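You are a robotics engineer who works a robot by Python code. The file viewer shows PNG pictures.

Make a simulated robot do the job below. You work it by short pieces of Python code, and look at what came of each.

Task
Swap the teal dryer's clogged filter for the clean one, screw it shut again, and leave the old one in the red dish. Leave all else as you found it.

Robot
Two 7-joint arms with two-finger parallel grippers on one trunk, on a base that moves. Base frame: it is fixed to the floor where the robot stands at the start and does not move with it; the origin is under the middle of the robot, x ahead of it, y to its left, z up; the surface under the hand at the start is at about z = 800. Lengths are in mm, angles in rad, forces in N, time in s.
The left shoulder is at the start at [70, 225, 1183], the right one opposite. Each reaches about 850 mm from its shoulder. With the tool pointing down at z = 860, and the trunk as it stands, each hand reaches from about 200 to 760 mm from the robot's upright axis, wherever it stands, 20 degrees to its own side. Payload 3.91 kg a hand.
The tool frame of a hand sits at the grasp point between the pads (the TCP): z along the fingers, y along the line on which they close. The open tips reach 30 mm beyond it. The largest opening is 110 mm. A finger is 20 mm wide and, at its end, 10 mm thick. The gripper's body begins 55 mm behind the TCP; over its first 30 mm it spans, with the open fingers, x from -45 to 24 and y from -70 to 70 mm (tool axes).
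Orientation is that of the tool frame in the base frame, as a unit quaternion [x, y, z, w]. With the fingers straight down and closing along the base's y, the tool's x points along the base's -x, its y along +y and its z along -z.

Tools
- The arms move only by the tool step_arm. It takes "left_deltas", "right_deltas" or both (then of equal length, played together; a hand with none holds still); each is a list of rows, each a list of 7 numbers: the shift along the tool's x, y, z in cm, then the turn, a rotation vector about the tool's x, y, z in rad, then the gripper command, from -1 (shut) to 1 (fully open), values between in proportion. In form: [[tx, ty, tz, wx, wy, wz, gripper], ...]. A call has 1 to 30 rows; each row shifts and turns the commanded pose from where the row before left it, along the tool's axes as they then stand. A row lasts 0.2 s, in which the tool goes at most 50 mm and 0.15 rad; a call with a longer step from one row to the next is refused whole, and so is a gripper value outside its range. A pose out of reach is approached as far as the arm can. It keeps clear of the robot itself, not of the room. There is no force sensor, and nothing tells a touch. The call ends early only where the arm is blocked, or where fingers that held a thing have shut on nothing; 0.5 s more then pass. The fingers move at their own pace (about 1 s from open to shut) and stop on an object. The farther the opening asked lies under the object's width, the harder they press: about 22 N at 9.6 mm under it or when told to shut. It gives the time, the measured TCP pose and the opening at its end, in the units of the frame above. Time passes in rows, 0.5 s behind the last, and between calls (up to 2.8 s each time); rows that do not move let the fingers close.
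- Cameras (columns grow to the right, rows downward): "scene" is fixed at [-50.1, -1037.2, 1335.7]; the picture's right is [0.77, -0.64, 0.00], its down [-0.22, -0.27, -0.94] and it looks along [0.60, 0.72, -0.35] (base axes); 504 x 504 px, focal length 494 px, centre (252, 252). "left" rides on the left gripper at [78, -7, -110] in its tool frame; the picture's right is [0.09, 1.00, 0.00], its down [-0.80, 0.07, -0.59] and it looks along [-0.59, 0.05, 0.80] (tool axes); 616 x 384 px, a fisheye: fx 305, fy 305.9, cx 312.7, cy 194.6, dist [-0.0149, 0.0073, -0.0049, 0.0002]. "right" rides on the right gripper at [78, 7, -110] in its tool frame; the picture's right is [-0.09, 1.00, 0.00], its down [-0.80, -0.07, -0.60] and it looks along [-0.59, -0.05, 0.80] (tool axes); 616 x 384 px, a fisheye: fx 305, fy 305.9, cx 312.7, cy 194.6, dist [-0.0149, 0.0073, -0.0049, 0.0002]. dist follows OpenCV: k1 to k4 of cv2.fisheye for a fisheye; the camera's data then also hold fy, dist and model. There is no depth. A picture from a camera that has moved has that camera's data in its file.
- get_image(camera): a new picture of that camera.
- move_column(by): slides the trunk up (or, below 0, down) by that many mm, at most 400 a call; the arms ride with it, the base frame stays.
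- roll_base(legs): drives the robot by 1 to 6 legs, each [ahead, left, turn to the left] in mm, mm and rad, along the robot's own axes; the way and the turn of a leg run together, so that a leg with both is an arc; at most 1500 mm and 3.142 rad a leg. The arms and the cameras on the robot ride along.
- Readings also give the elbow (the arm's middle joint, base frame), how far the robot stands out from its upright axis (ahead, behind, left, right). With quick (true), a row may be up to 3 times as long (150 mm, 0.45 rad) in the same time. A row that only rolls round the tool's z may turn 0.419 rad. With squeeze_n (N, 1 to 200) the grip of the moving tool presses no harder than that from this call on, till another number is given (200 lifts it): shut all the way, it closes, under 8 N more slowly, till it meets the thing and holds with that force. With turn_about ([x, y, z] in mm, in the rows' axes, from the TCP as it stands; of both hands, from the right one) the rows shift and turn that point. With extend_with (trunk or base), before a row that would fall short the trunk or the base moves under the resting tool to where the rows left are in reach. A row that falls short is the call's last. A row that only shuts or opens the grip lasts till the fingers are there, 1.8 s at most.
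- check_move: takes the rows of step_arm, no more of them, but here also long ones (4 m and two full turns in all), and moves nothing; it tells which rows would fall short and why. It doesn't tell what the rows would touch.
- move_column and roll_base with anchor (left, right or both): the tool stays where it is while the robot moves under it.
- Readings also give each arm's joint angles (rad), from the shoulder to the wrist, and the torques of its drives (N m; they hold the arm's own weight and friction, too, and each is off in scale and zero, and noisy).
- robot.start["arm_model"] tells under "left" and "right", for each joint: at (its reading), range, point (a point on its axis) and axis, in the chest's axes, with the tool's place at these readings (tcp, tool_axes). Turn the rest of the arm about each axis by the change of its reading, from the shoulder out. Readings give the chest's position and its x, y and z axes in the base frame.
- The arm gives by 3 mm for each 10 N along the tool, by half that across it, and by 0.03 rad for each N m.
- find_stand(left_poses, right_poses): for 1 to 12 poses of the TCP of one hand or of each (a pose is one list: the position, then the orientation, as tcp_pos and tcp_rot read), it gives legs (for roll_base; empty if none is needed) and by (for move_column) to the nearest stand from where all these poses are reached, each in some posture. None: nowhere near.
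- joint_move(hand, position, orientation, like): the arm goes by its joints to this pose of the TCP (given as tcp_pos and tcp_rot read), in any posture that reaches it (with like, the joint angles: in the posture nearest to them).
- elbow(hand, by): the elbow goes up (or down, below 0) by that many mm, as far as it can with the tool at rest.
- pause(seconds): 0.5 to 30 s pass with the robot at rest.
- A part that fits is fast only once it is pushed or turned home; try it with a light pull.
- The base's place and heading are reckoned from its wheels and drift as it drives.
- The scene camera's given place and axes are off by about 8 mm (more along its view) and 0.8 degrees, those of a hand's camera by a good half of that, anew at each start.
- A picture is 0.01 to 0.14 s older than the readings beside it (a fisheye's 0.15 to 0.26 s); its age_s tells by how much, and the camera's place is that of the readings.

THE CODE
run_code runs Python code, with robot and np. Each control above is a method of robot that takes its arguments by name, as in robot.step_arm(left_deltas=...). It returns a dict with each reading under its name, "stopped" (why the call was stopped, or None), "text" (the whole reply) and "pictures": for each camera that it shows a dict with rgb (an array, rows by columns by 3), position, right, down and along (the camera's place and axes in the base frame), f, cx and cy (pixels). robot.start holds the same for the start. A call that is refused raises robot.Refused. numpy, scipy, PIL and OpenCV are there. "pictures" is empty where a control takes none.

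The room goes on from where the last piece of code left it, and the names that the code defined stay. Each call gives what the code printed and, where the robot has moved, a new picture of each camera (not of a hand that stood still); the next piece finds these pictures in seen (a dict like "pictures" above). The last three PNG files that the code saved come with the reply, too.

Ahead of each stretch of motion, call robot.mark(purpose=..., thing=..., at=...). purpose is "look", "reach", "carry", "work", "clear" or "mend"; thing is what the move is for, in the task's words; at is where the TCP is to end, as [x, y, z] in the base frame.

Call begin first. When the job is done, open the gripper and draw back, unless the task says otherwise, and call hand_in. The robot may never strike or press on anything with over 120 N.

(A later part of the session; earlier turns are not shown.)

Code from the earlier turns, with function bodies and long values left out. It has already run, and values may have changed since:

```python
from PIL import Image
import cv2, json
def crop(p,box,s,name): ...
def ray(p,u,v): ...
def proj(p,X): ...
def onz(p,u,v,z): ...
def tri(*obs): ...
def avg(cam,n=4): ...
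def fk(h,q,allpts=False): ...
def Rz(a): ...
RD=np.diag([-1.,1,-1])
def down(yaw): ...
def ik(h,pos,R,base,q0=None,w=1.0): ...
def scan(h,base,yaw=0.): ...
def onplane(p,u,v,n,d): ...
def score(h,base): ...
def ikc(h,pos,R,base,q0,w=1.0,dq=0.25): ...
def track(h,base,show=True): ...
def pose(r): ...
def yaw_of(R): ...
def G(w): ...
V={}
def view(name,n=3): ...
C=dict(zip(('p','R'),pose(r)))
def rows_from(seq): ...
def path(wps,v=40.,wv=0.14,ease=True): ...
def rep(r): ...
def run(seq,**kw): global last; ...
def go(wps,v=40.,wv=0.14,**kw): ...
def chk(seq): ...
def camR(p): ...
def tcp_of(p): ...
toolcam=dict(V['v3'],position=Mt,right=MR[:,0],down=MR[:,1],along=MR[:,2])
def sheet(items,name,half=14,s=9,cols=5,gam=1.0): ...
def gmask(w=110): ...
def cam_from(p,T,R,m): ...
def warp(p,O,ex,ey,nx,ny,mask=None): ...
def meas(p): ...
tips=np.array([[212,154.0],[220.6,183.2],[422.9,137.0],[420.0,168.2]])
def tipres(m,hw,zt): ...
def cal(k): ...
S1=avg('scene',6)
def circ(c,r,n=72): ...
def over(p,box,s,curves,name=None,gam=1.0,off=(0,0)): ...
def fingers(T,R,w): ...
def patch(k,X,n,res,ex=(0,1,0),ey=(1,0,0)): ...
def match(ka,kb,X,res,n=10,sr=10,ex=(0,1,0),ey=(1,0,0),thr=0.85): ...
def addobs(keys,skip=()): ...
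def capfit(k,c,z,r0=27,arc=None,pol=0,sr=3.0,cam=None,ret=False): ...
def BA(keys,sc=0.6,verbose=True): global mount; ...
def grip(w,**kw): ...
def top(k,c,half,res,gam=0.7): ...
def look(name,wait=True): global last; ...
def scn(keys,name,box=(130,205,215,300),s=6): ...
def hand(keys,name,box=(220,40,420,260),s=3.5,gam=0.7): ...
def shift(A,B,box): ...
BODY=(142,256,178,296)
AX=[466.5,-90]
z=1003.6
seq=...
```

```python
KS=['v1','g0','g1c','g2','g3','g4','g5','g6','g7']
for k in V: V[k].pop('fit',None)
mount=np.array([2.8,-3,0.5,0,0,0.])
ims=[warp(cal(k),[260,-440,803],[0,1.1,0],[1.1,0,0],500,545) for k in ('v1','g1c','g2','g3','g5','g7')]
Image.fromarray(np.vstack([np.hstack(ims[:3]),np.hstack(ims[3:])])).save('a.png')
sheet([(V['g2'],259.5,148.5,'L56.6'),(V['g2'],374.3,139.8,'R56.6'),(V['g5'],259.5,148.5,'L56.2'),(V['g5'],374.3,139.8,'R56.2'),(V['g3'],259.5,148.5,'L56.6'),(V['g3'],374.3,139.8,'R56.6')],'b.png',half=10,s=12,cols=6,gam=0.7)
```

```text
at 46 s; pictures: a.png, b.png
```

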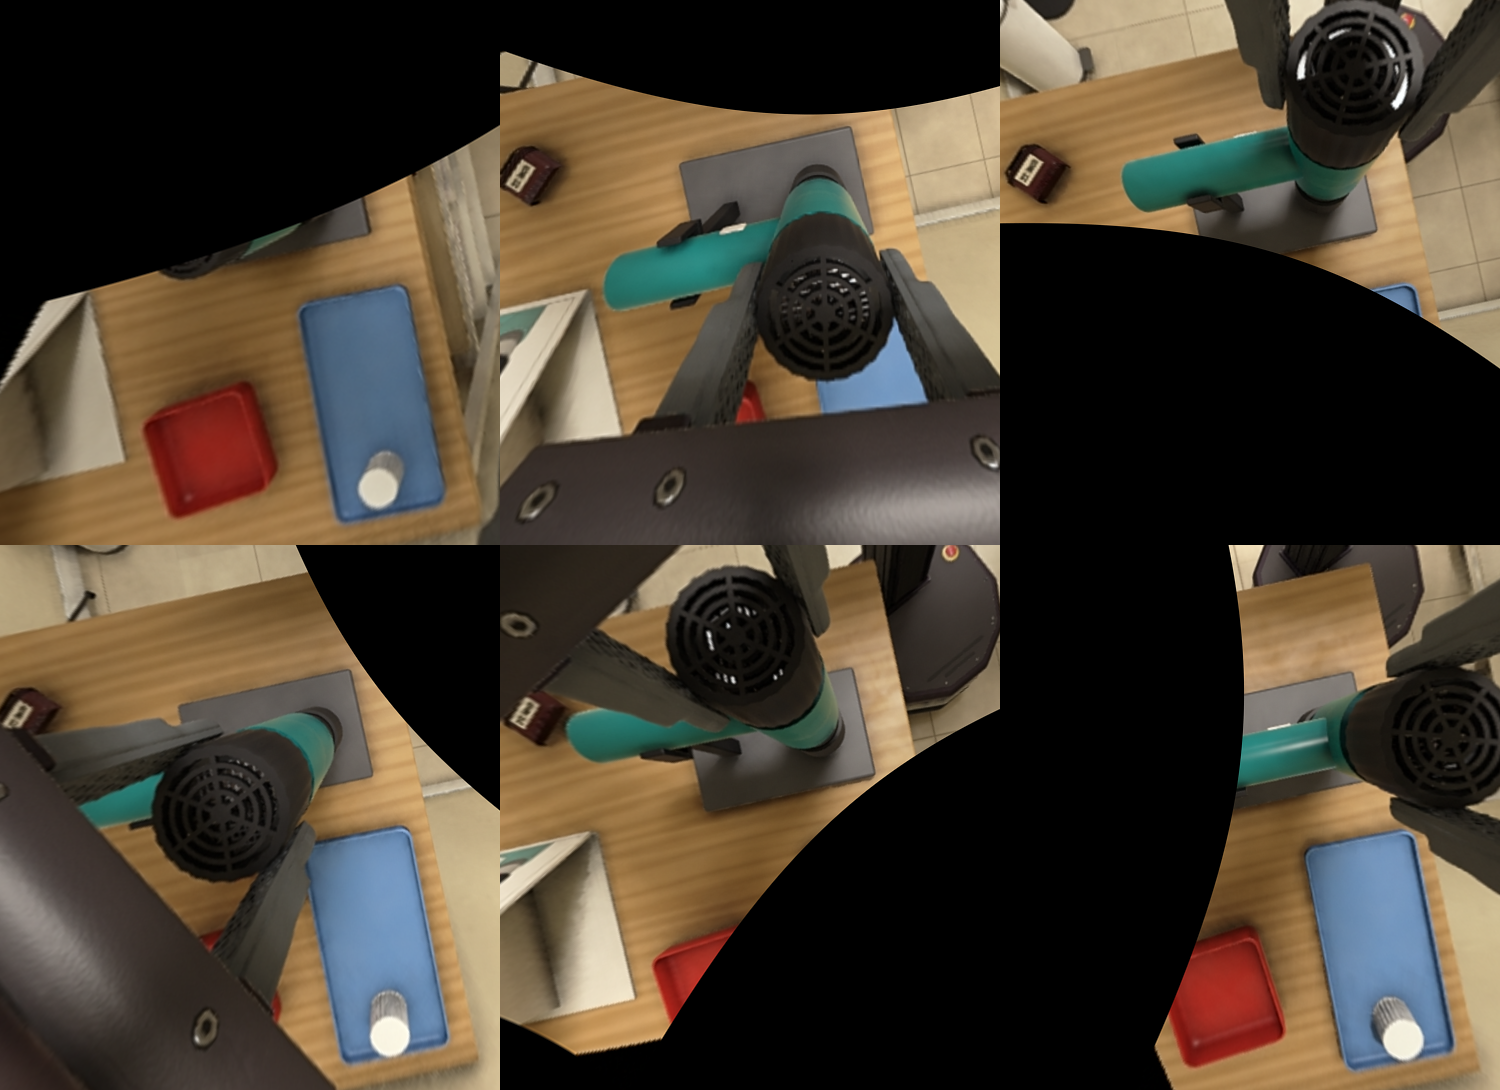

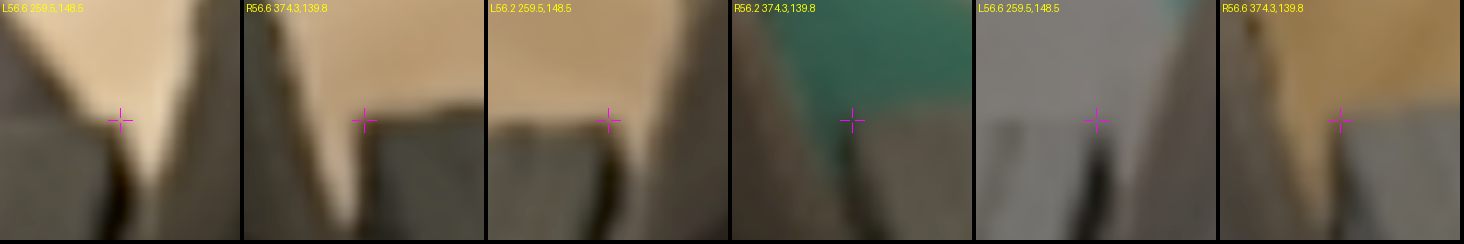

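```python
for k in KS:
    m=gmask(V[k]['w'])
    if k!='v1':
        cv2.fillConvexPoly(m,np.array([[287,55],[340,55],[372,130],[385,200],[350,238],[290,238],[255,200],[266,125]]),0)
    V[k]['mask']=m
_patch=patch
def patch(k,X,n,res,ex=(0,1,0),ey=(1,0,0)):
    a,m=_patch(k,X,n,res,ex,ey)
    if CHROMA:
        a=a.astype(np.float32);a=(a[...,0]-a[...,2])/(a.sum(2)+60)
    return a,m
F={}
sd_=[('s1','g1c',(439,-241,805),.8),('s2','g1c',(400,-55,805),.8),('s3','g3',(514,-31,805),.8),('s4','g5',(553,-214.5,805),.8),('t1','g7',(597,-103,806),1.),('t2','g3',(572,8,806),1.),('t3','g3',(811,50,806),1.3),('t4','g3',(829,-63,806),1.3),
('c1','g1c',(579,-344,803),1.3),('c2','v1',(767,-304,801),1.3),('k1','g7',(280,-33,800),1.),('k2','g3',(826,86,800),1.5),('d1','g7',(682,-162,803),1.2),('d3','g7',(800,-128,803),1.2),('d4','g7',(830,-235,803),1.2)]
for n_,k,X,res in sd_: F[n_]=dict(ref=k,X0=np.array(X,float),res=res,obs={k:proj(cal(k),X)[0]})
for n_ in ('d3','d4'): F[n_]['X0']=onz(cal('g7'),*F[n_]['obs']['g7'],820)
F.pop('d1')
CHROMA=True;addobs(KS);Fa=F;F={}
F['box']=dict(ref='g1c',X0=onz(cal('g1c'),*proj(cal('g1c'),[453,-420,803])[0],822),res=1.3,obs={'g1c':proj(cal('g1c'),[453,-420,803])[0]})
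for k,(x0,y0,x1,y1) in (('g1c',(420,5,525,85)),('g2',(115,45,215,190)),('g3',(40,20,150,120))):
    g=cv2.cvtColor(V[k]['rgb'],cv2.COLOR_RGB2GRAY);m=np.zeros_like(g);m[y0:y1,x0:x1]=255
    gg=cv2.GaussianBlur(g.astype(np.float32),(0,0),1)-cv2.medianBlur(g,9).astype(np.float32)
    for i,(u,v) in enumerate(cv2.goodFeaturesToTrack(gg,10,0.05,15,mask=m,blockSize=7)[:,0]):
        F[f'fl{k}{i}']=dict(ref=k,X0=onz(cal(k),u,v,0),res=4.,obs={k:np.array([u,v],float)})
CHROMA=False;addobs(KS);F.update(Fa)
F['filt']=dict(ref='v1',X0=np.array([772,-13,828.]),res=1,obs={})
for k in ('v1','g3','g6','g7'):
    c=(772,-13)
    for _ in range(2): x,n_,e=capfit(k,c,828,r0=19.5,arc=(-3.1,3.1),pol=-1,sr=7 if _==0 else 3);c=x[:2]
    print(k,x,n_,e);F['filt']['obs'][k]=proj(cal(k),[x[0],x[1],828])[0]
tips2=np.array([[260,148.5],[373.6,139.6]])
def tipres(m,hw,zt):
    cam=cam_from(toolcam,np.zeros(3),np.eye(3),m)
    def r(c): return np.r_[(proj(cam,[[hw,-54.9-c,zt],[-hw,-54.9-c,zt],[hw,54.9+c,zt],[-hw,54.9+c,zt]])-tips).ravel(),(proj(cam,[[hw,-28.2-c,zt],[hw,28.2+c,zt]])-tips2).ravel()]/0.8
    r0,r1=r(0),r(1);d=r1-r0;global CC;CC=-(r0@d)/(d@d);return r0+CC*d
BA(KS,sc=0.9);print('pad offset',CC)
```

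```text
v1 [775.773 -16.073  20.467] 90 0.44
g3 [769.225 -12.667  19.966] 90 0.36
g6 [769.548 -12.676  20.012] 90 0.36
g7 [776.779 -10.538  20.448] 90 0.31
mount [ 1.482 -3.708  1.296] [-0.0076, 0.0028, -0.001] sd [0.56  0.309 0.839 0.001 0.001 0.003] off [ 0.914  0.219 -0.83 ] [0.0007, 0.0008, -0.0007] cost 25.1
box [ 449.2 -399.7  816.7] sd [1.  2.6 2.1] {'g1c': 0.2, 'g0': 0.3, 'g2': 0.1, 'g4': 0.2}
flg1c0 [567.5 585.    3.1] sd [ 2.6  6.4 11.4] {'g1c': 0.1, 'v1': 0.2, 'g2': 0.1}
flg1c1 [529.9 759.4  34. ] sd [ 2.9  8.4 11.7] {'g1c': 0.8, 'v1': 0.3, 'g2': 0.3}
flg20 [371.6 712.9 183.6] sd [ 3.4 16.9 19.1] {'g2': 0.0, 'g1c': 0.0}
flg21 [313.8 700.3 126.2] sd [ 4.3 17.4 21.2] {'g2': 0.0, 'g1c': 0.0}
flg23 [236.2 694.5  34.1] sd [ 3.8  7.6 12.6] {'g2': 0.3, 'v1': 0.4}
flg24 [250.1 526.8   5.1] sd [ 3.4  5.7 12.3] {'g2': 0.0, 'v1': 0.0}
flg27 [563.7 598.1   2.8] sd [ 2.7  6.5 11.4] {'g2': 0.1, 'v1': 0.1, 'g1c': 0.1}
flg28 [702.  628.2   3.2] sd [ 3.6  7.  11.4] {'g2': 0.4, 'v1': 0.3, 'g0': 0.6, 'g1c': 0.0, 'g4': 0.2}
flg29 [508.4 794.6   3.8] sd [ 3.2 21.3 26.1] {'g2': 0.1, 'g1c': 0.1}
flg30 [-272.2 -967.4   21.9] sd [20.8 25.8 30.8] {'g3': 0.1, 'g2': 0.0, 'g6': 0.1}
flg31 [-440.2 -562.     2.8] sd [29.4 16.2 35.5] {'g3': 0.0, 'g2': 0.0}
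s1 [ 438.1 -236.5  808.3] sd [ 1.7  5.4 10.1] {'g1c': 0.1, 'g0': 0.1, 'g4': 0.1}
s2 [400.  -54.1 808.5] sd [0.6 0.5 1.8] {'g1c': 0.1, 'g3': 0.1, 'g5': 0.2, 'g7': 0.1}
s3 [514.4 -29.9 808.5] sd [0.5 0.5 1.5] {'g3': 0.1, 'v1': 0.4, 'g0': 0.1, 'g2': 0.2, 'g4': 0.4, 'g6': 0.2}
t1 [ 593.8 -102.5  809.2] sd [1.2 0.8 2.3] {'g7': 0.3, 'v1': 0.6}
t2 [573.3   9.2 807. ] sd [0.8 0.7 1.7] {'g3': 0.2, 'v1': 0.2, 'g2': 1.5, 'g6': 0.3}
t3 [808.7  50.6 810.7] sd [3.4 1.6 2.7] {'g3': 0.1, 'g6': 0.1, 'g7': 0.1}
c1 [ 576.1 -338.2  804. ] sd [1.5 2.6 2.8] {'g1c': 0.1, 'g5': 0.1}
k1 [275.5 -30.4 797.3] sd [2.2 1.1 2.9] {'g7': 0.5, 'g5': 0.5}
k2 [831.5  88.7 798.9] sd [3.8 2.  2.9] {'g3': 0.1, 'g6': 0.1, 'g7': 0.1}
filt [769.4 -11.6 830.2] sd [1.9 1.1 1.7] {'v1': 0.2, 'g3': 0.1, 'g6': 0.0, 'g7': 0.1}
v1 [ 440.5  195.2 1201.6] [-0.0028, 0.0003, -1.0] 
g0 [467.5 -89.7 997.5] [-0.0009, 0.001, -1.0] [ 1.   0.3 -0.5]
g1c [467.2 -89.3 998.2] [-0.0007, 0.0005, -1.0] [0.7 0.7 0.1]
g2 [466.8 -90.  999.4] [-0.0003, 0.0002, -1.0] [ 0.3 -0.  -0.3]
g3 [ 467.7  -89.5 1003.6] [-0.0027, 0.0023, -1.0] [ 1.2  0.5 -1.6]
g4 [ 467.8  -89.7 1000.4] [0.0001, 0.0022, -1.0] [ 1.3  0.3 -0.6]
g5 [ 467.5  -90.1 1004.9] [0.0, -0.0003, -1.0] [ 1.  -0.1 -1.6]
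g6 [ 467.8  -89.5 1004.9] [-0.0024, 0.0016, -1.0] [ 1.3  0.5 -1.6]
g7 [ 467.3  -90.4 1007.7] [0.0002, -0.0015, -1.0] [ 0.8 -0.4 -0.6]
pad offset 1.1317887081797142
at 46 s; pictures: none, as the robot has not moved
```

```python
from scipy.ndimage import map_coordinates,gaussian_filter1d
def tcam(k): return cam_from(V[k],np.zeros(3),RD,mount)   # frame: TCP at origin, tool down, yaw 0 (x away from camera)
for k in ('g0','g1c','g3','g4','g6','g7'):
    try:
        print(k,'top',capfit(k,(0,0),-3,r0=27.5,arc=(-1.1,1.1),cam=tcam(k),sr=2.5),'bottom',capfit(k,(0,0),-37,r0=27.5,arc=(np.pi-1.0,np.pi+1.0),cam=dict(tcam(k),rgb=np.repeat(np.clip(128+3*(V[k]['rgb'][...,1:2].astype(float)-V[k]['rgb'][...,0:1]),0,200),3,2)),sr=3,pol=1))
    except Exception as e: print(k,e)
ims=[np.array(over(tcam(k),(245,85,395,245),5,[circ([0,0,-3],27.7,120),circ([0,0,-37],27.7,120),[[0,0,-3]]],gam=0.55)) for k in ('g4','g7')]
Image.fromarray(np.hstack(ims)).save('a.png')
ims=[]
for k in ('v1','g3','g7'):
    u,v=proj(cal(k),[769.4,-11.6,818])[0].astype(int)
    ims.append(np.array(over(cal(k),(u-25,v-25,u+25,v+25),10,[circ([769.4,-11.6,830.2],20),circ([769.4,-11.6,803],20)])))
Image.fromarray(np.hstack(ims)).save('b.png')
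```

```text
g0 top (array([-0.138,  0.056, 27.243]), 90, np.float64(0.14)) bottom (array([-0.649,  0.057, 27.964]), 90, np.float64(0.15))
g1c top (array([-0.263,  0.038, 27.288]), 90, np.float64(0.16)) bottom (array([ 0.272, -0.176, 28.679]), 90, np.float64(0.15))
g3 top (array([-0.26 ,  0.036, 27.313]), 87, np.float64(0.14)) bottom (array([ 0.026,  0.208, 28.374]), 90, np.float64(0.15))
g4 top (array([-0.118,  0.02 , 27.24 ]), 90, np.float64(0.13)) bottom (array([-0.554,  0.056, 28.182]), 90, np.float64(0.16))
g6 top (array([ 0.124, -0.068, 27.166]), 88, np.float64(0.17)) bottom (array([ 0.146,  0.122, 28.615]), 90, np.float64(0.13))
g7 top (array([ 0.734, -0.073, 27.898]), 82, np.float64(0.17)) bottom (array([ 0.236, -0.074, 28.311]), 86, np.float64(0.18))
at 46 s; pictures: a.png, b.png
```

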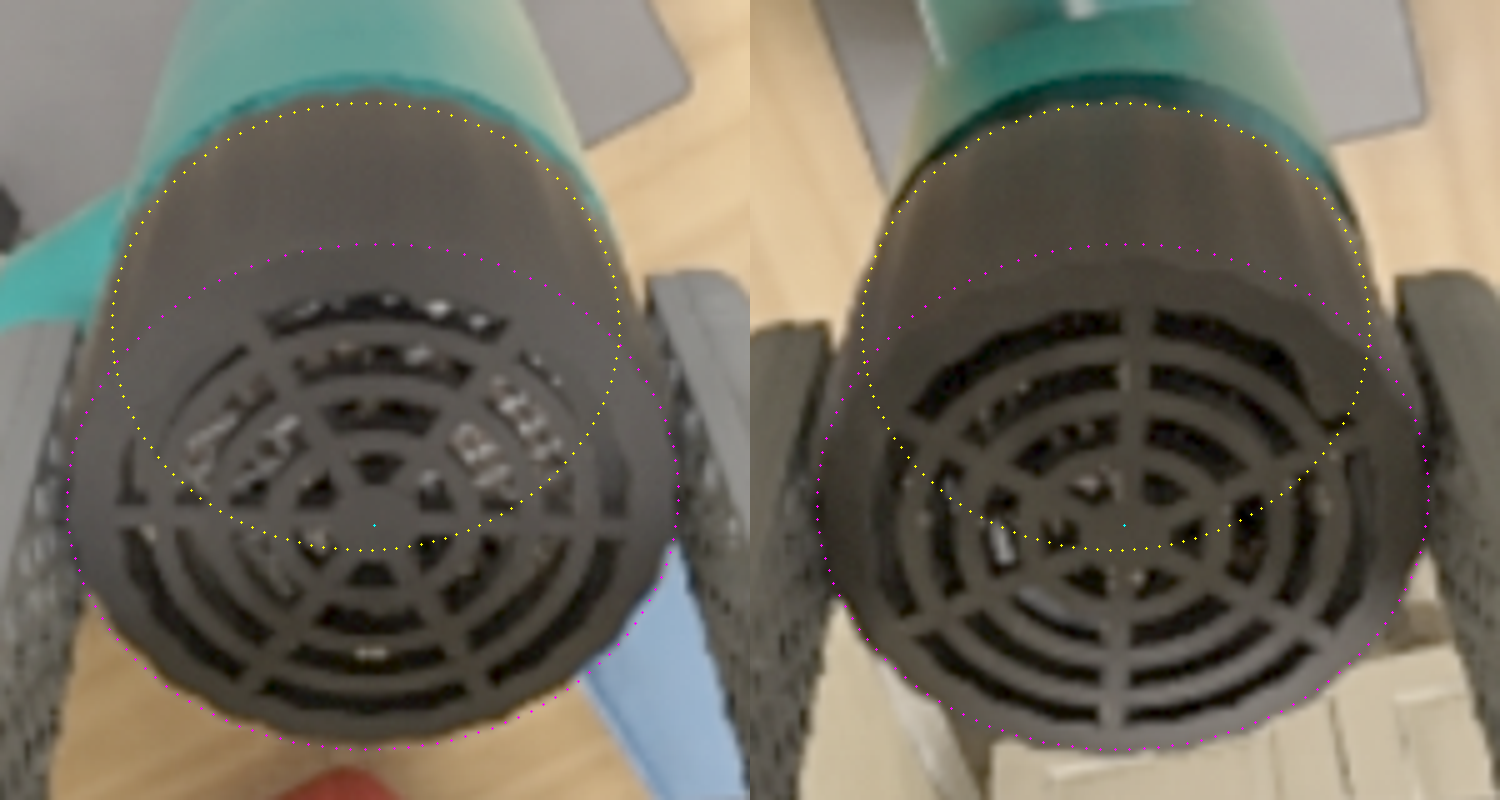

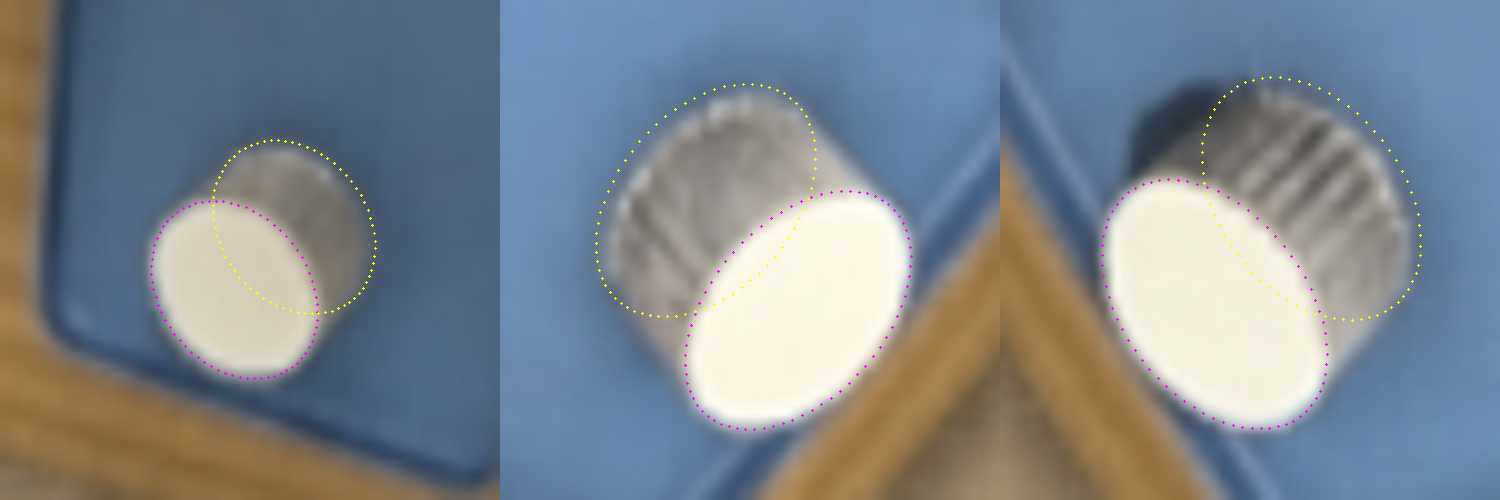

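```python
CAPAT=[630,-40]
robot.mark(purpose='carry',thing="teal dryer's cap",at=[*CAPAT,843])
def chain(*legs):
    global C
    keep=dict(C);out=[]
    for wps,kw in legs:
        s=path(wps,**kw);out.append(s);x=s[-1];C=dict(p=np.array(x[:3]),R=down(x[3]),yaw=x[3],w=x[4])
    C=keep;return np.vstack(out)
seq=chain(([[*AX,1014,1.6,0]],dict(v=6,ease=False)),([[*AX,1040,1.6,0]],dict(v=13,ease=False)),
          ([[475,-87,1055,1.55,0],[545,-66,1050,1.25,0],[615,-44,985,0.85,0],[*CAPAT,900,0.55,0],[*CAPAT,858,0.5,0]],dict(v=35)),([[*CAPAT,843,0.5,0]],dict(v=6)))
chk(seq[:30]);run(seq)
look('c0');scn([S1,'c0'],'a.png',box=(135,215,235,305),s=7)
```

```text
every row is in reach
t 50.3 stopped None pos [631.3 -40.6 842.4] err [ 1.3 -0.6 -0.6] rot err [ 0.001 -0.004  0.001] yaw 0.5 w 56.5
   q [-0.524, 1.892, -0.007, 1.682, -0.988, 0.213, 2.018] tq [9.96, 11.43, 6.14, -1.45, 0.07, -0.05, 0.02] chest [8.5, 113.8, 1183.2]
c0 meas-cmd [ 1.8 -0.3 -0.1] [0.0008, -0.0035, 0.0017] w 56.5 tq [9.62, 12.68, 6.7, -1.6, -0.02, 0.06, 0.0]
at 51 s; pictures: scene, right, a.png
```

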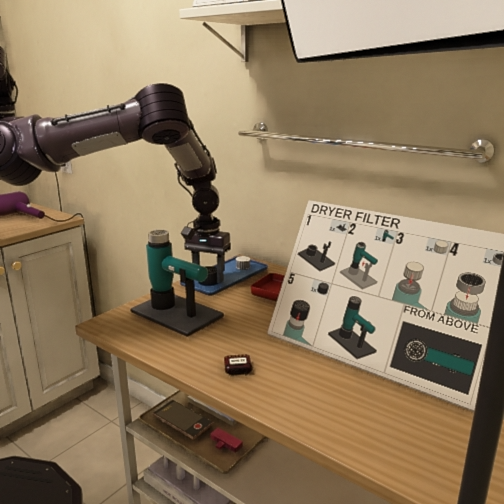

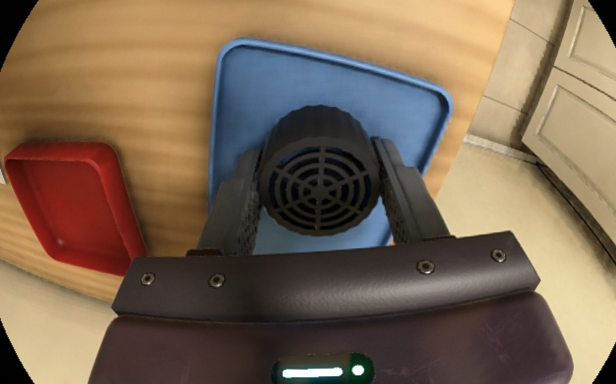

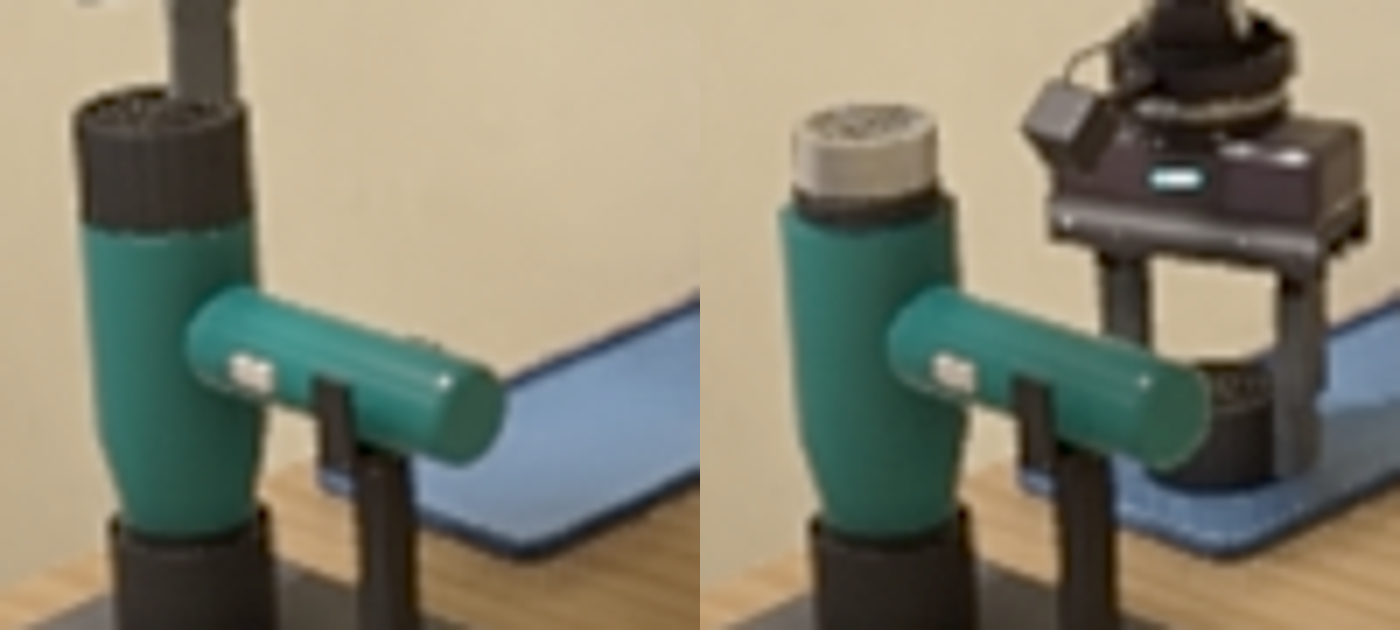

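```python
robot.mark(purpose='carry',thing="teal dryer's cap",at=[*CAPAT,841])
run(np.array([[*CAPAT,841,0.5,0],[*CAPAT,841,0.5,0]]))
robot.mark(purpose='clear',thing="teal dryer's cap",at=[*CAPAT,841])
grip(70);look('c1')
robot.mark(purpose='reach',thing="screen over the clogged filter",at=[*AX,1004])
seq=chain(([[*CAPAT,890,0.5,70],[615,-44,980,0.45,70],[545,-66,1040,0.3,68],[478,-86,1045,0.2,66],[*AX,1028,0.2,64]],dict(v=38)),([[*AX,1004,0.2,62]],dict(v=12)))
run(seq);look('s0')
hand(['c0','c1','s0'],'a.png',box=(240,80,400,250),s=3.3);scn(['c1','s0'],'b.png',box=(135,205,185,265),s=12)
```

```text
t 51.2 stopped None pos [630.9 -39.7 840.2] err [ 0.9  0.3 -0.8] rot err [ 0.    -0.002  0.001] yaw 0.5 w 56.5
   q [-0.534, 1.894, 0.0, 1.684, -0.983, 0.211, 2.023] tq [9.87, 11.67, 6.38, -1.86, 0.1, 0.04, -0.03] chest [8.6, 114.0, 1183.2]
t 52.0 stopped None pos [631.1 -39.9 840.2] err [ 1.1  0.1 -0.8] rot err [ 0.    -0.002  0.001] yaw 0.5 w 70.1
   q [-0.536, 1.894, 0.002, 1.681, -0.983, 0.213, 2.021] tq [9.11, 12.4, 6.43, -1.7, -0.01, 0.06, -0.01] chest [8.5, 113.9, 1183.2]
c1 meas-cmd [ 2.   0.6 -0.3] [0.0007, -0.0021, 0.0031] w 70.1 tq [9.51, 12.2, 6.55, -1.52, 0.04, 0.05, -0.02]
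t 55.7 stopped None pos [ 466.2  -91.  1002.4] err [-0.3 -1.  -1.6] rot err [-0.002  0.002 -0.002] yaw 0.2 w 60.9
   q [0.737, 2.367, -0.796, 2.382, -1.213, 0.45, 2.384] tq [0.76, 7.66, 5.52, -3.06, -0.02, 0.06, 0.01] chest [6.9, 113.8, 1181.0]
s0 meas-cmd [ 1.  -0.4 -1.1] [-0.0013, 0.0017, -0.0008] w 60.9 tq [0.57, 7.91, 5.36, -3.06, 0.02, 0.07, -0.01]
at 56 s; pictures: scene, right, a.png, b.png
```

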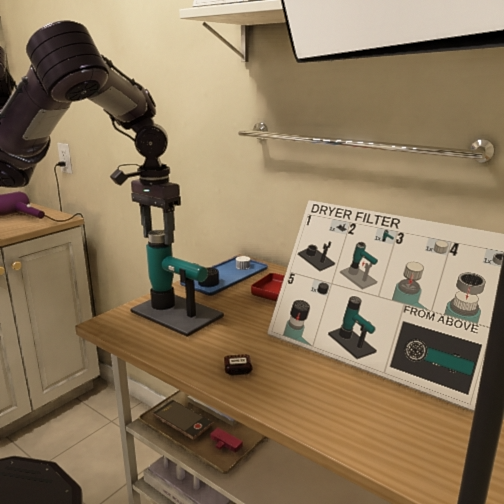

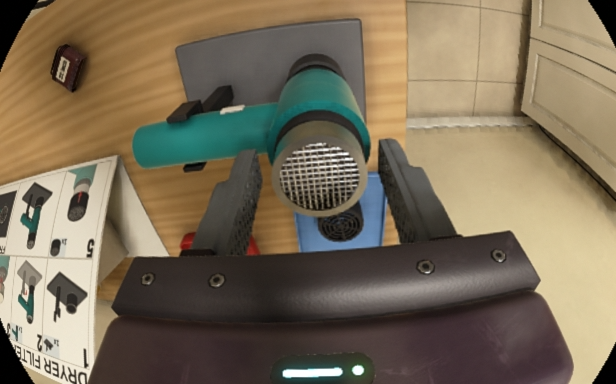

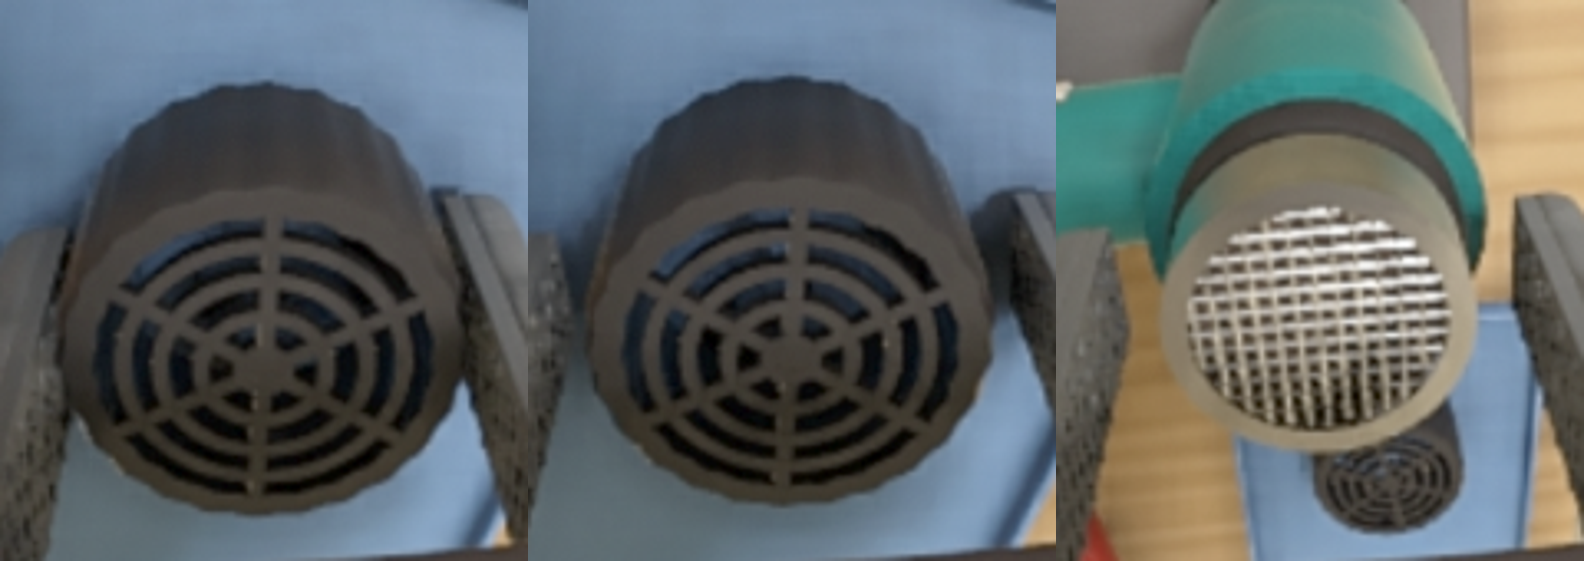

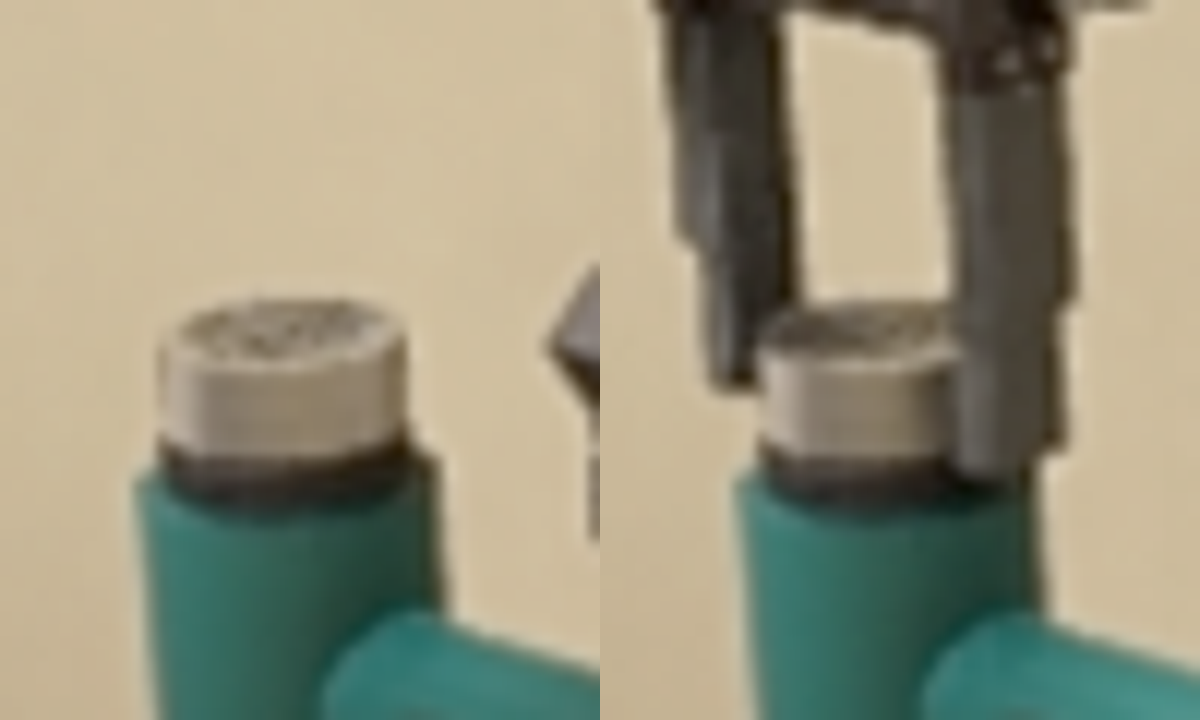

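```python
def onaxis(k,fit,z):
    # move a fitted circle along the view cone until its centre lies at x=0 (tool frame)
    o=tcam(k)['position'];s=(0-o[0])/(fit[0]-o[0]);return dict(z=round(o[2]+(z-o[2])*s,1),y=round(o[1]+(fit[1]-o[1])*s,2),r=round(fit[2]*s,2))
f=capfit('s0',(0,0),-12,r0=23,arc=(-1.9,1.9),cam=tcam('s0'),sr=2);print(f,onaxis('s0',f[0],-12))
def withr(k,fit,z,r):
    o=tcam(k)['position'];s=r/fit[2];return (o+(np.array([fit[0],fit[1],z])-o)*s).round(2)
over(tcam('s0'),(245,85,395,235),7,[circ([0,0,-12],23,120),circ([0,0,-30],23,120),circ([0,0,-45],24,120),circ([0,0,-45],28.3,120)],'a.png',gam=0.55)
```

```text
(array([ 0.374,  0.18 , 23.032]), 79, np.float64(0.08)) {'z': np.float64(-11.4), 'y': np.float64(0.19), 'r': np.float64(22.92)}
at 56 s; pictures: a.png
```

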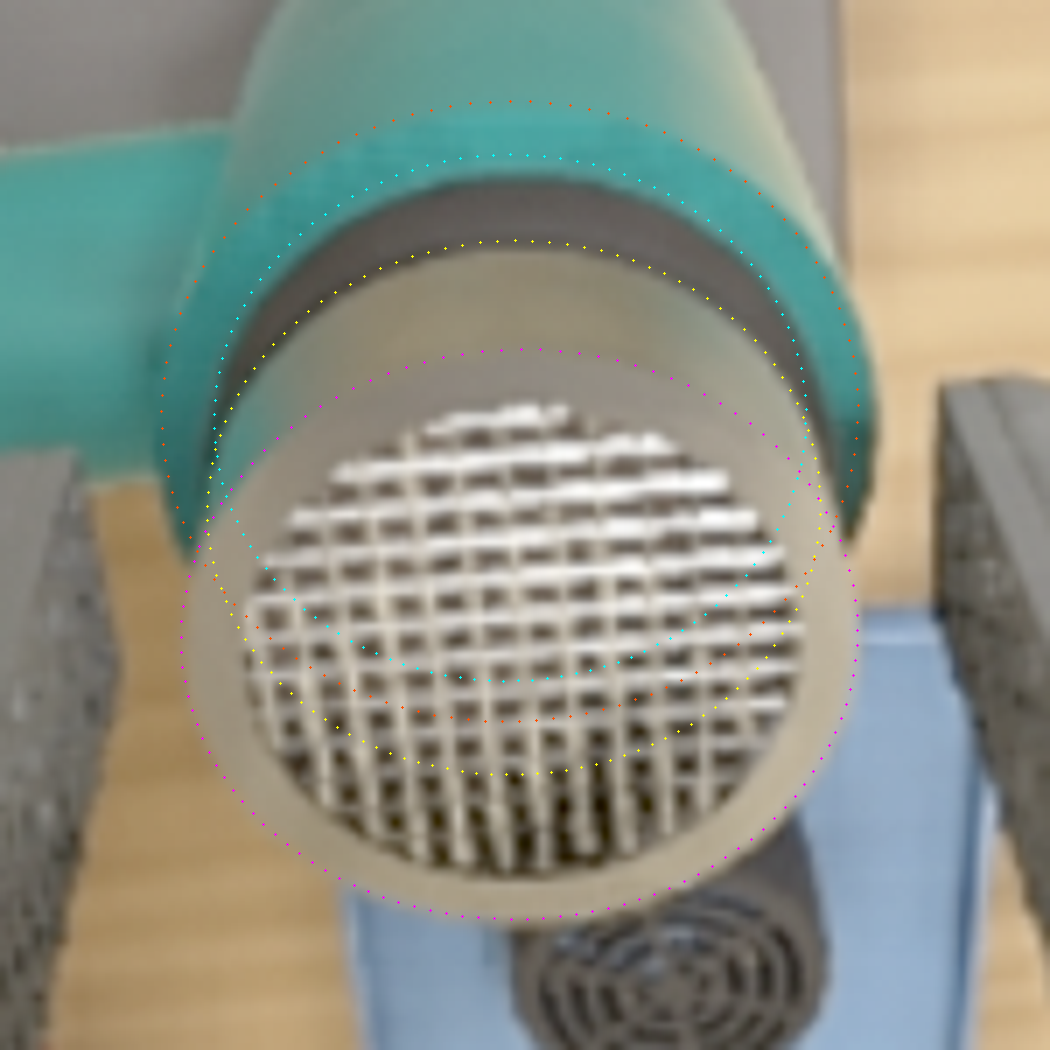

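```python
robot.mark(purpose='reach',thing="screen over the clogged filter",at=[*AX,1008])
run(np.array([[*AX,1008,0.2,56],[*AX,1008,0.2,56],[*AX,1008,0.2,0]]));look('s1')
SCAT=[700,-30]
robot.mark(purpose='carry',thing="screen over the clogged filter",at=[*SCAT,837])
run(chain(([[*AX,1020,0.2,0]],dict(v=6,ease=False)),([[*AX,1042,0.2,0]],dict(v=11))));look('s2')
hand(['s0','s1','s2'],'a.png',box=(240,60,400,230),s=3.3);scn(['c1','s1','s2'],'b.png',box=(135,200,185,265),s=10)
```

```text
t 57.8 stopped None pos [ 467.2  -90.5 1006.8] err [ 0.7 -0.5 -1.2] rot err [ 0.002 -0.004 -0.002] yaw 0.2 w 45.5
   q [0.742, 2.375, -0.787, 2.381, -1.218, 0.461, 2.381] tq [0.36, 7.61, 5.43, -3.25, 0.07, 0.04, 0.02] chest [7.0, 113.8, 1181.0]
s1 meas-cmd [ 1.5 -0.3 -0.4] [0.0015, -0.0031, -0.0015] w 45.5 tq [0.37, 7.65, 5.5, -3.31, 0.06, 0.05, 0.03]
t 59.6 stopped None pos [ 466.9  -90.2 1040.3] err [ 0.4 -0.2 -1.7] rot err [ 0.003 -0.006 -0.002] yaw 0.2 w 45.5
   q [0.752, 2.419, -0.688, 2.363, -1.281, 0.567, 2.36] tq [-0.28, 7.58, 5.39, -4.16, 0.0, 0.09, -0.05] chest [6.9, 113.9, 1181.0]
s2 meas-cmd [-0.1 -0.1 -2.2] [0.0009, -0.0035, -0.0013] w 45.5 tq [0.16, 7.16, 5.5, -3.76, 0.06, 0.01, 0.02]
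at 60 s; pictures: scene, right, a.png, b.png
```

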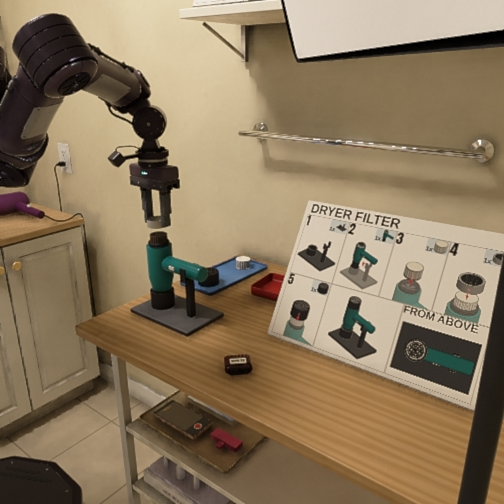

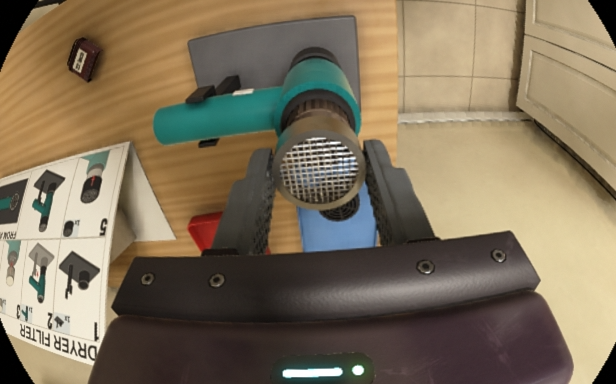

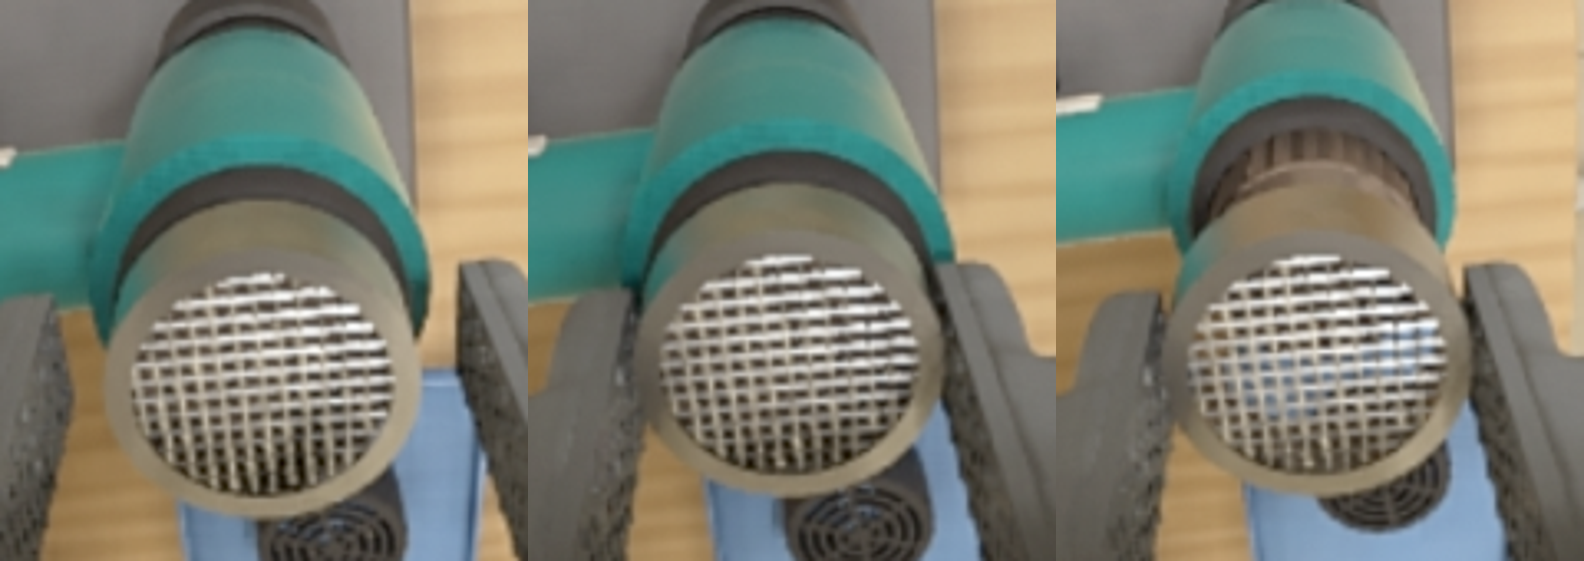

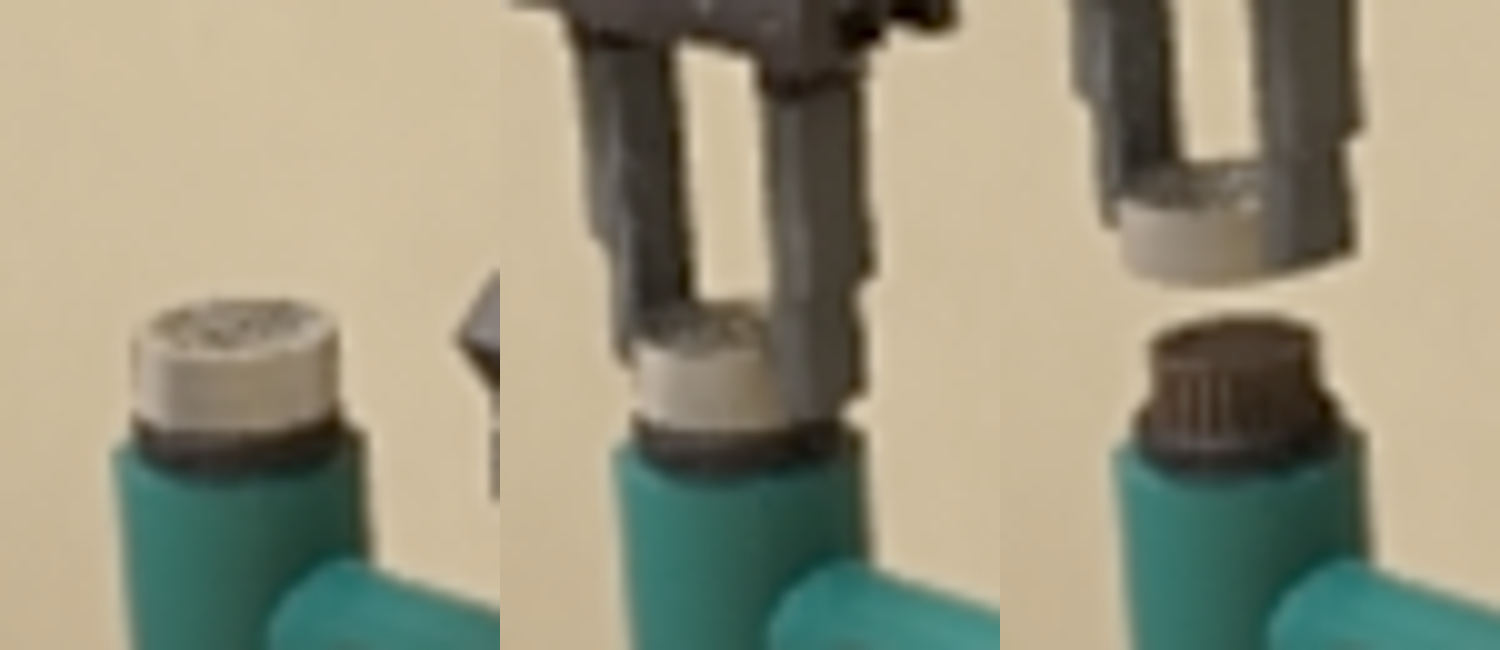

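```python
robot.mark(purpose='carry',thing="screen over the clogged filter",at=[*SCAT,836])
seq=chain(([[530,-72,1046,0.22,0],[640,-43,985,0.27,0],[696,-31,905,0.3,0],[*SCAT,852,0.3,0]],dict(v=36)),([[*SCAT,836,0.3,0]],dict(v=6)))
run(seq);look('s3')
hand(['s2','s3'],'a.png',box=(240,60,400,230),s=4);scn(['s3'],'b.png',box=(190,235,270,300),s=12)
```

```text
t 63.0 stopped None pos [699.9 -30.  837.7] err [-0.1  0.   1.7] rot err [-0.003 -0.007 -0.001] yaw 0.3 w 45.5
   q [-0.895, 2.131, 0.133, 1.393, -0.775, 0.459, 2.285] tq [11.14, 8.17, 4.73, -3.52, 0.23, 0.02, 0.05] chest [7.3, 115.3, 1182.5]
s3 meas-cmd [1.1 0.3 1.7] [0.002, -0.0034, -0.0023] w 45.5 tq [11.42, 8.06, 4.73, -3.18, 0.35, -0.17, 0.01]
at 64 s; pictures: scene, right, a.png, b.png
```

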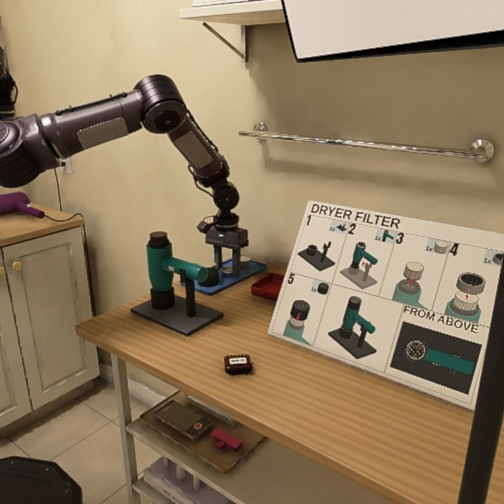

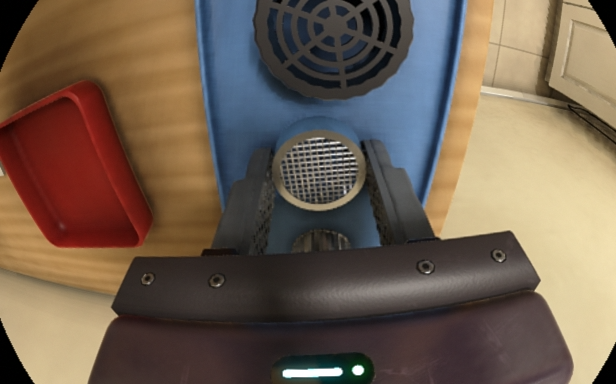

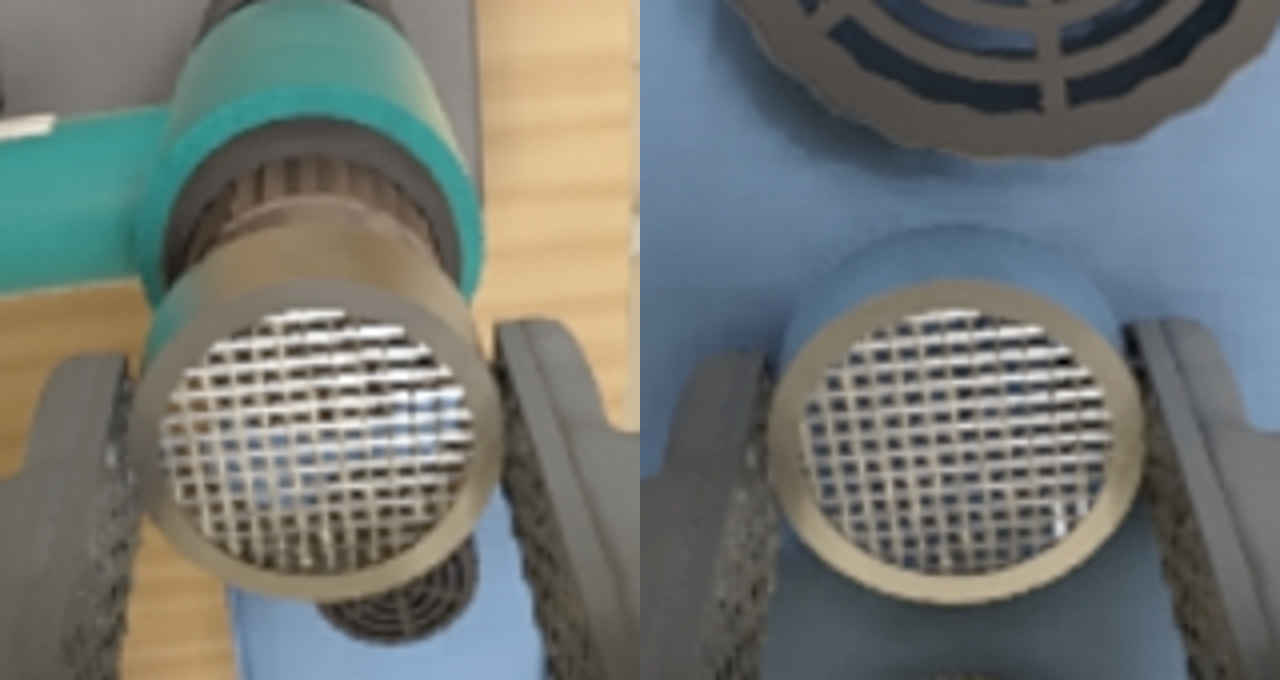

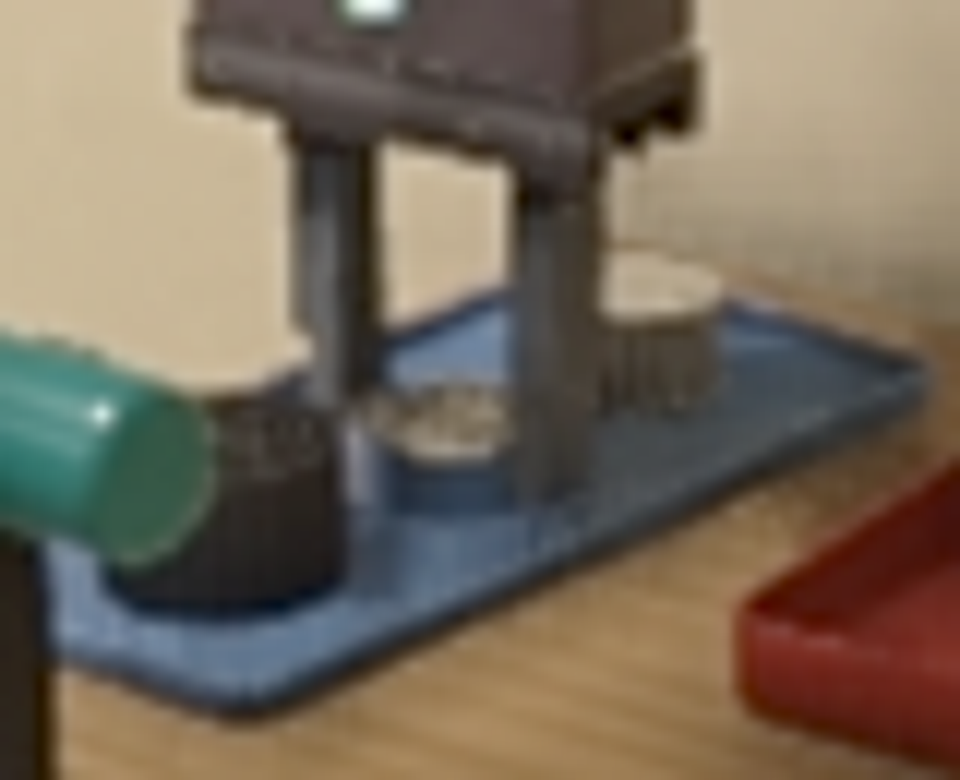

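```python
robot.mark(purpose='clear',thing="screen over the clogged filter",at=[*SCAT,837.5])
run(np.array([[*SCAT,837.5,0.3,0],[*SCAT,837.5,0.3,60]]));look('s4')
robot.mark(purpose='reach',thing="clogged filter",at=[*AX,1005])
seq=chain(([[*SCAT,870,0.3,60],[690,-32,915,0.3,60],[635,-45,990,0.27,60],[545,-68,1040,0.22,58],[478,-86,1044,0.2,56],[*AX,1028,0.2,56]],dict(v=38)),([[*AX,1005,0.2,56]],dict(v=12)))
run(seq);look('f0')
print(capfit('s4',(0,0),-16,r0=23,arc=(-1.7,1.7),cam=tcam('s4'),sr=2),capfit('s1',(0,0),-16,r0=23,arc=(-1.2,1.2),cam=tcam('s1'),sr=2))
f=capfit('f0',(0,0),-16,r0=20,arc=(-1.6,1.6),cam=tcam('f0'),sr=3);print(f,onaxis('f0',f[0],-16))
over(tcam('f0'),(245,85,395,235),7,[circ([0,0,-16],20,120),circ([0,0,-34],23.3,120),circ([0,0,-45.5],29,120)],'a.png',gam=0.55);scn(['s4','f0'],'b.png',box=(135,205,185,265),s=12)
```

```text
t 64.3 stopped None pos [700.2 -30.1 838.2] err [ 0.2 -0.1  0.7] rot err [ 0.001 -0.004 -0.003] yaw 0.3 w 60.2
   q [-0.892, 2.129, 0.131, 1.393, -0.777, 0.464, 2.281] tq [12.99, 8.63, 4.77, -3.34, -0.04, 0.02, 0.06] chest [8.9, 115.1, 1183.4]
s4 meas-cmd [1.3 0.2 0.3] [0.0011, -0.0027, -0.0022] w 60.2 tq [13.05, 8.33, 4.65, -3.47, -0.01, 0.02, 0.0]
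t 67.9 stopped None pos [ 466.2  -90.4 1003.3] err [-0.3 -0.4 -1.7] rot err [ 0.    -0.004  0.006] yaw 0.2 w 56.6
   q [0.73, 2.382, -0.798, 2.389, -1.19, 0.45, 2.384] tq [-0.1, 7.24, 5.56, -3.4, 0.06, -0.02, 0.06] chest [7.7, 115.1, 1182.8]
f0 meas-cmd [ 1.1  0.1 -1.4] [0.0013, -0.0073, 0.0056] w 56.6 tq [0.23, 7.7, 5.24, -3.19, 0.03, 0.06, 0.0]
(array([-0.151, -0.027, 23.073]), 90, np.float64(0.07)) (array([-0.471,  0.012, 22.873]), 83, np.float64(0.14))
(array([-0.621, -0.18 , 19.898]), 89, np.float64(0.12)) {'z': np.float64(-17.0), 'y': np.float64(-0.21), 'r': np.float64(20.05)}
at 68 s; pictures: scene, right, a.png, b.png
```

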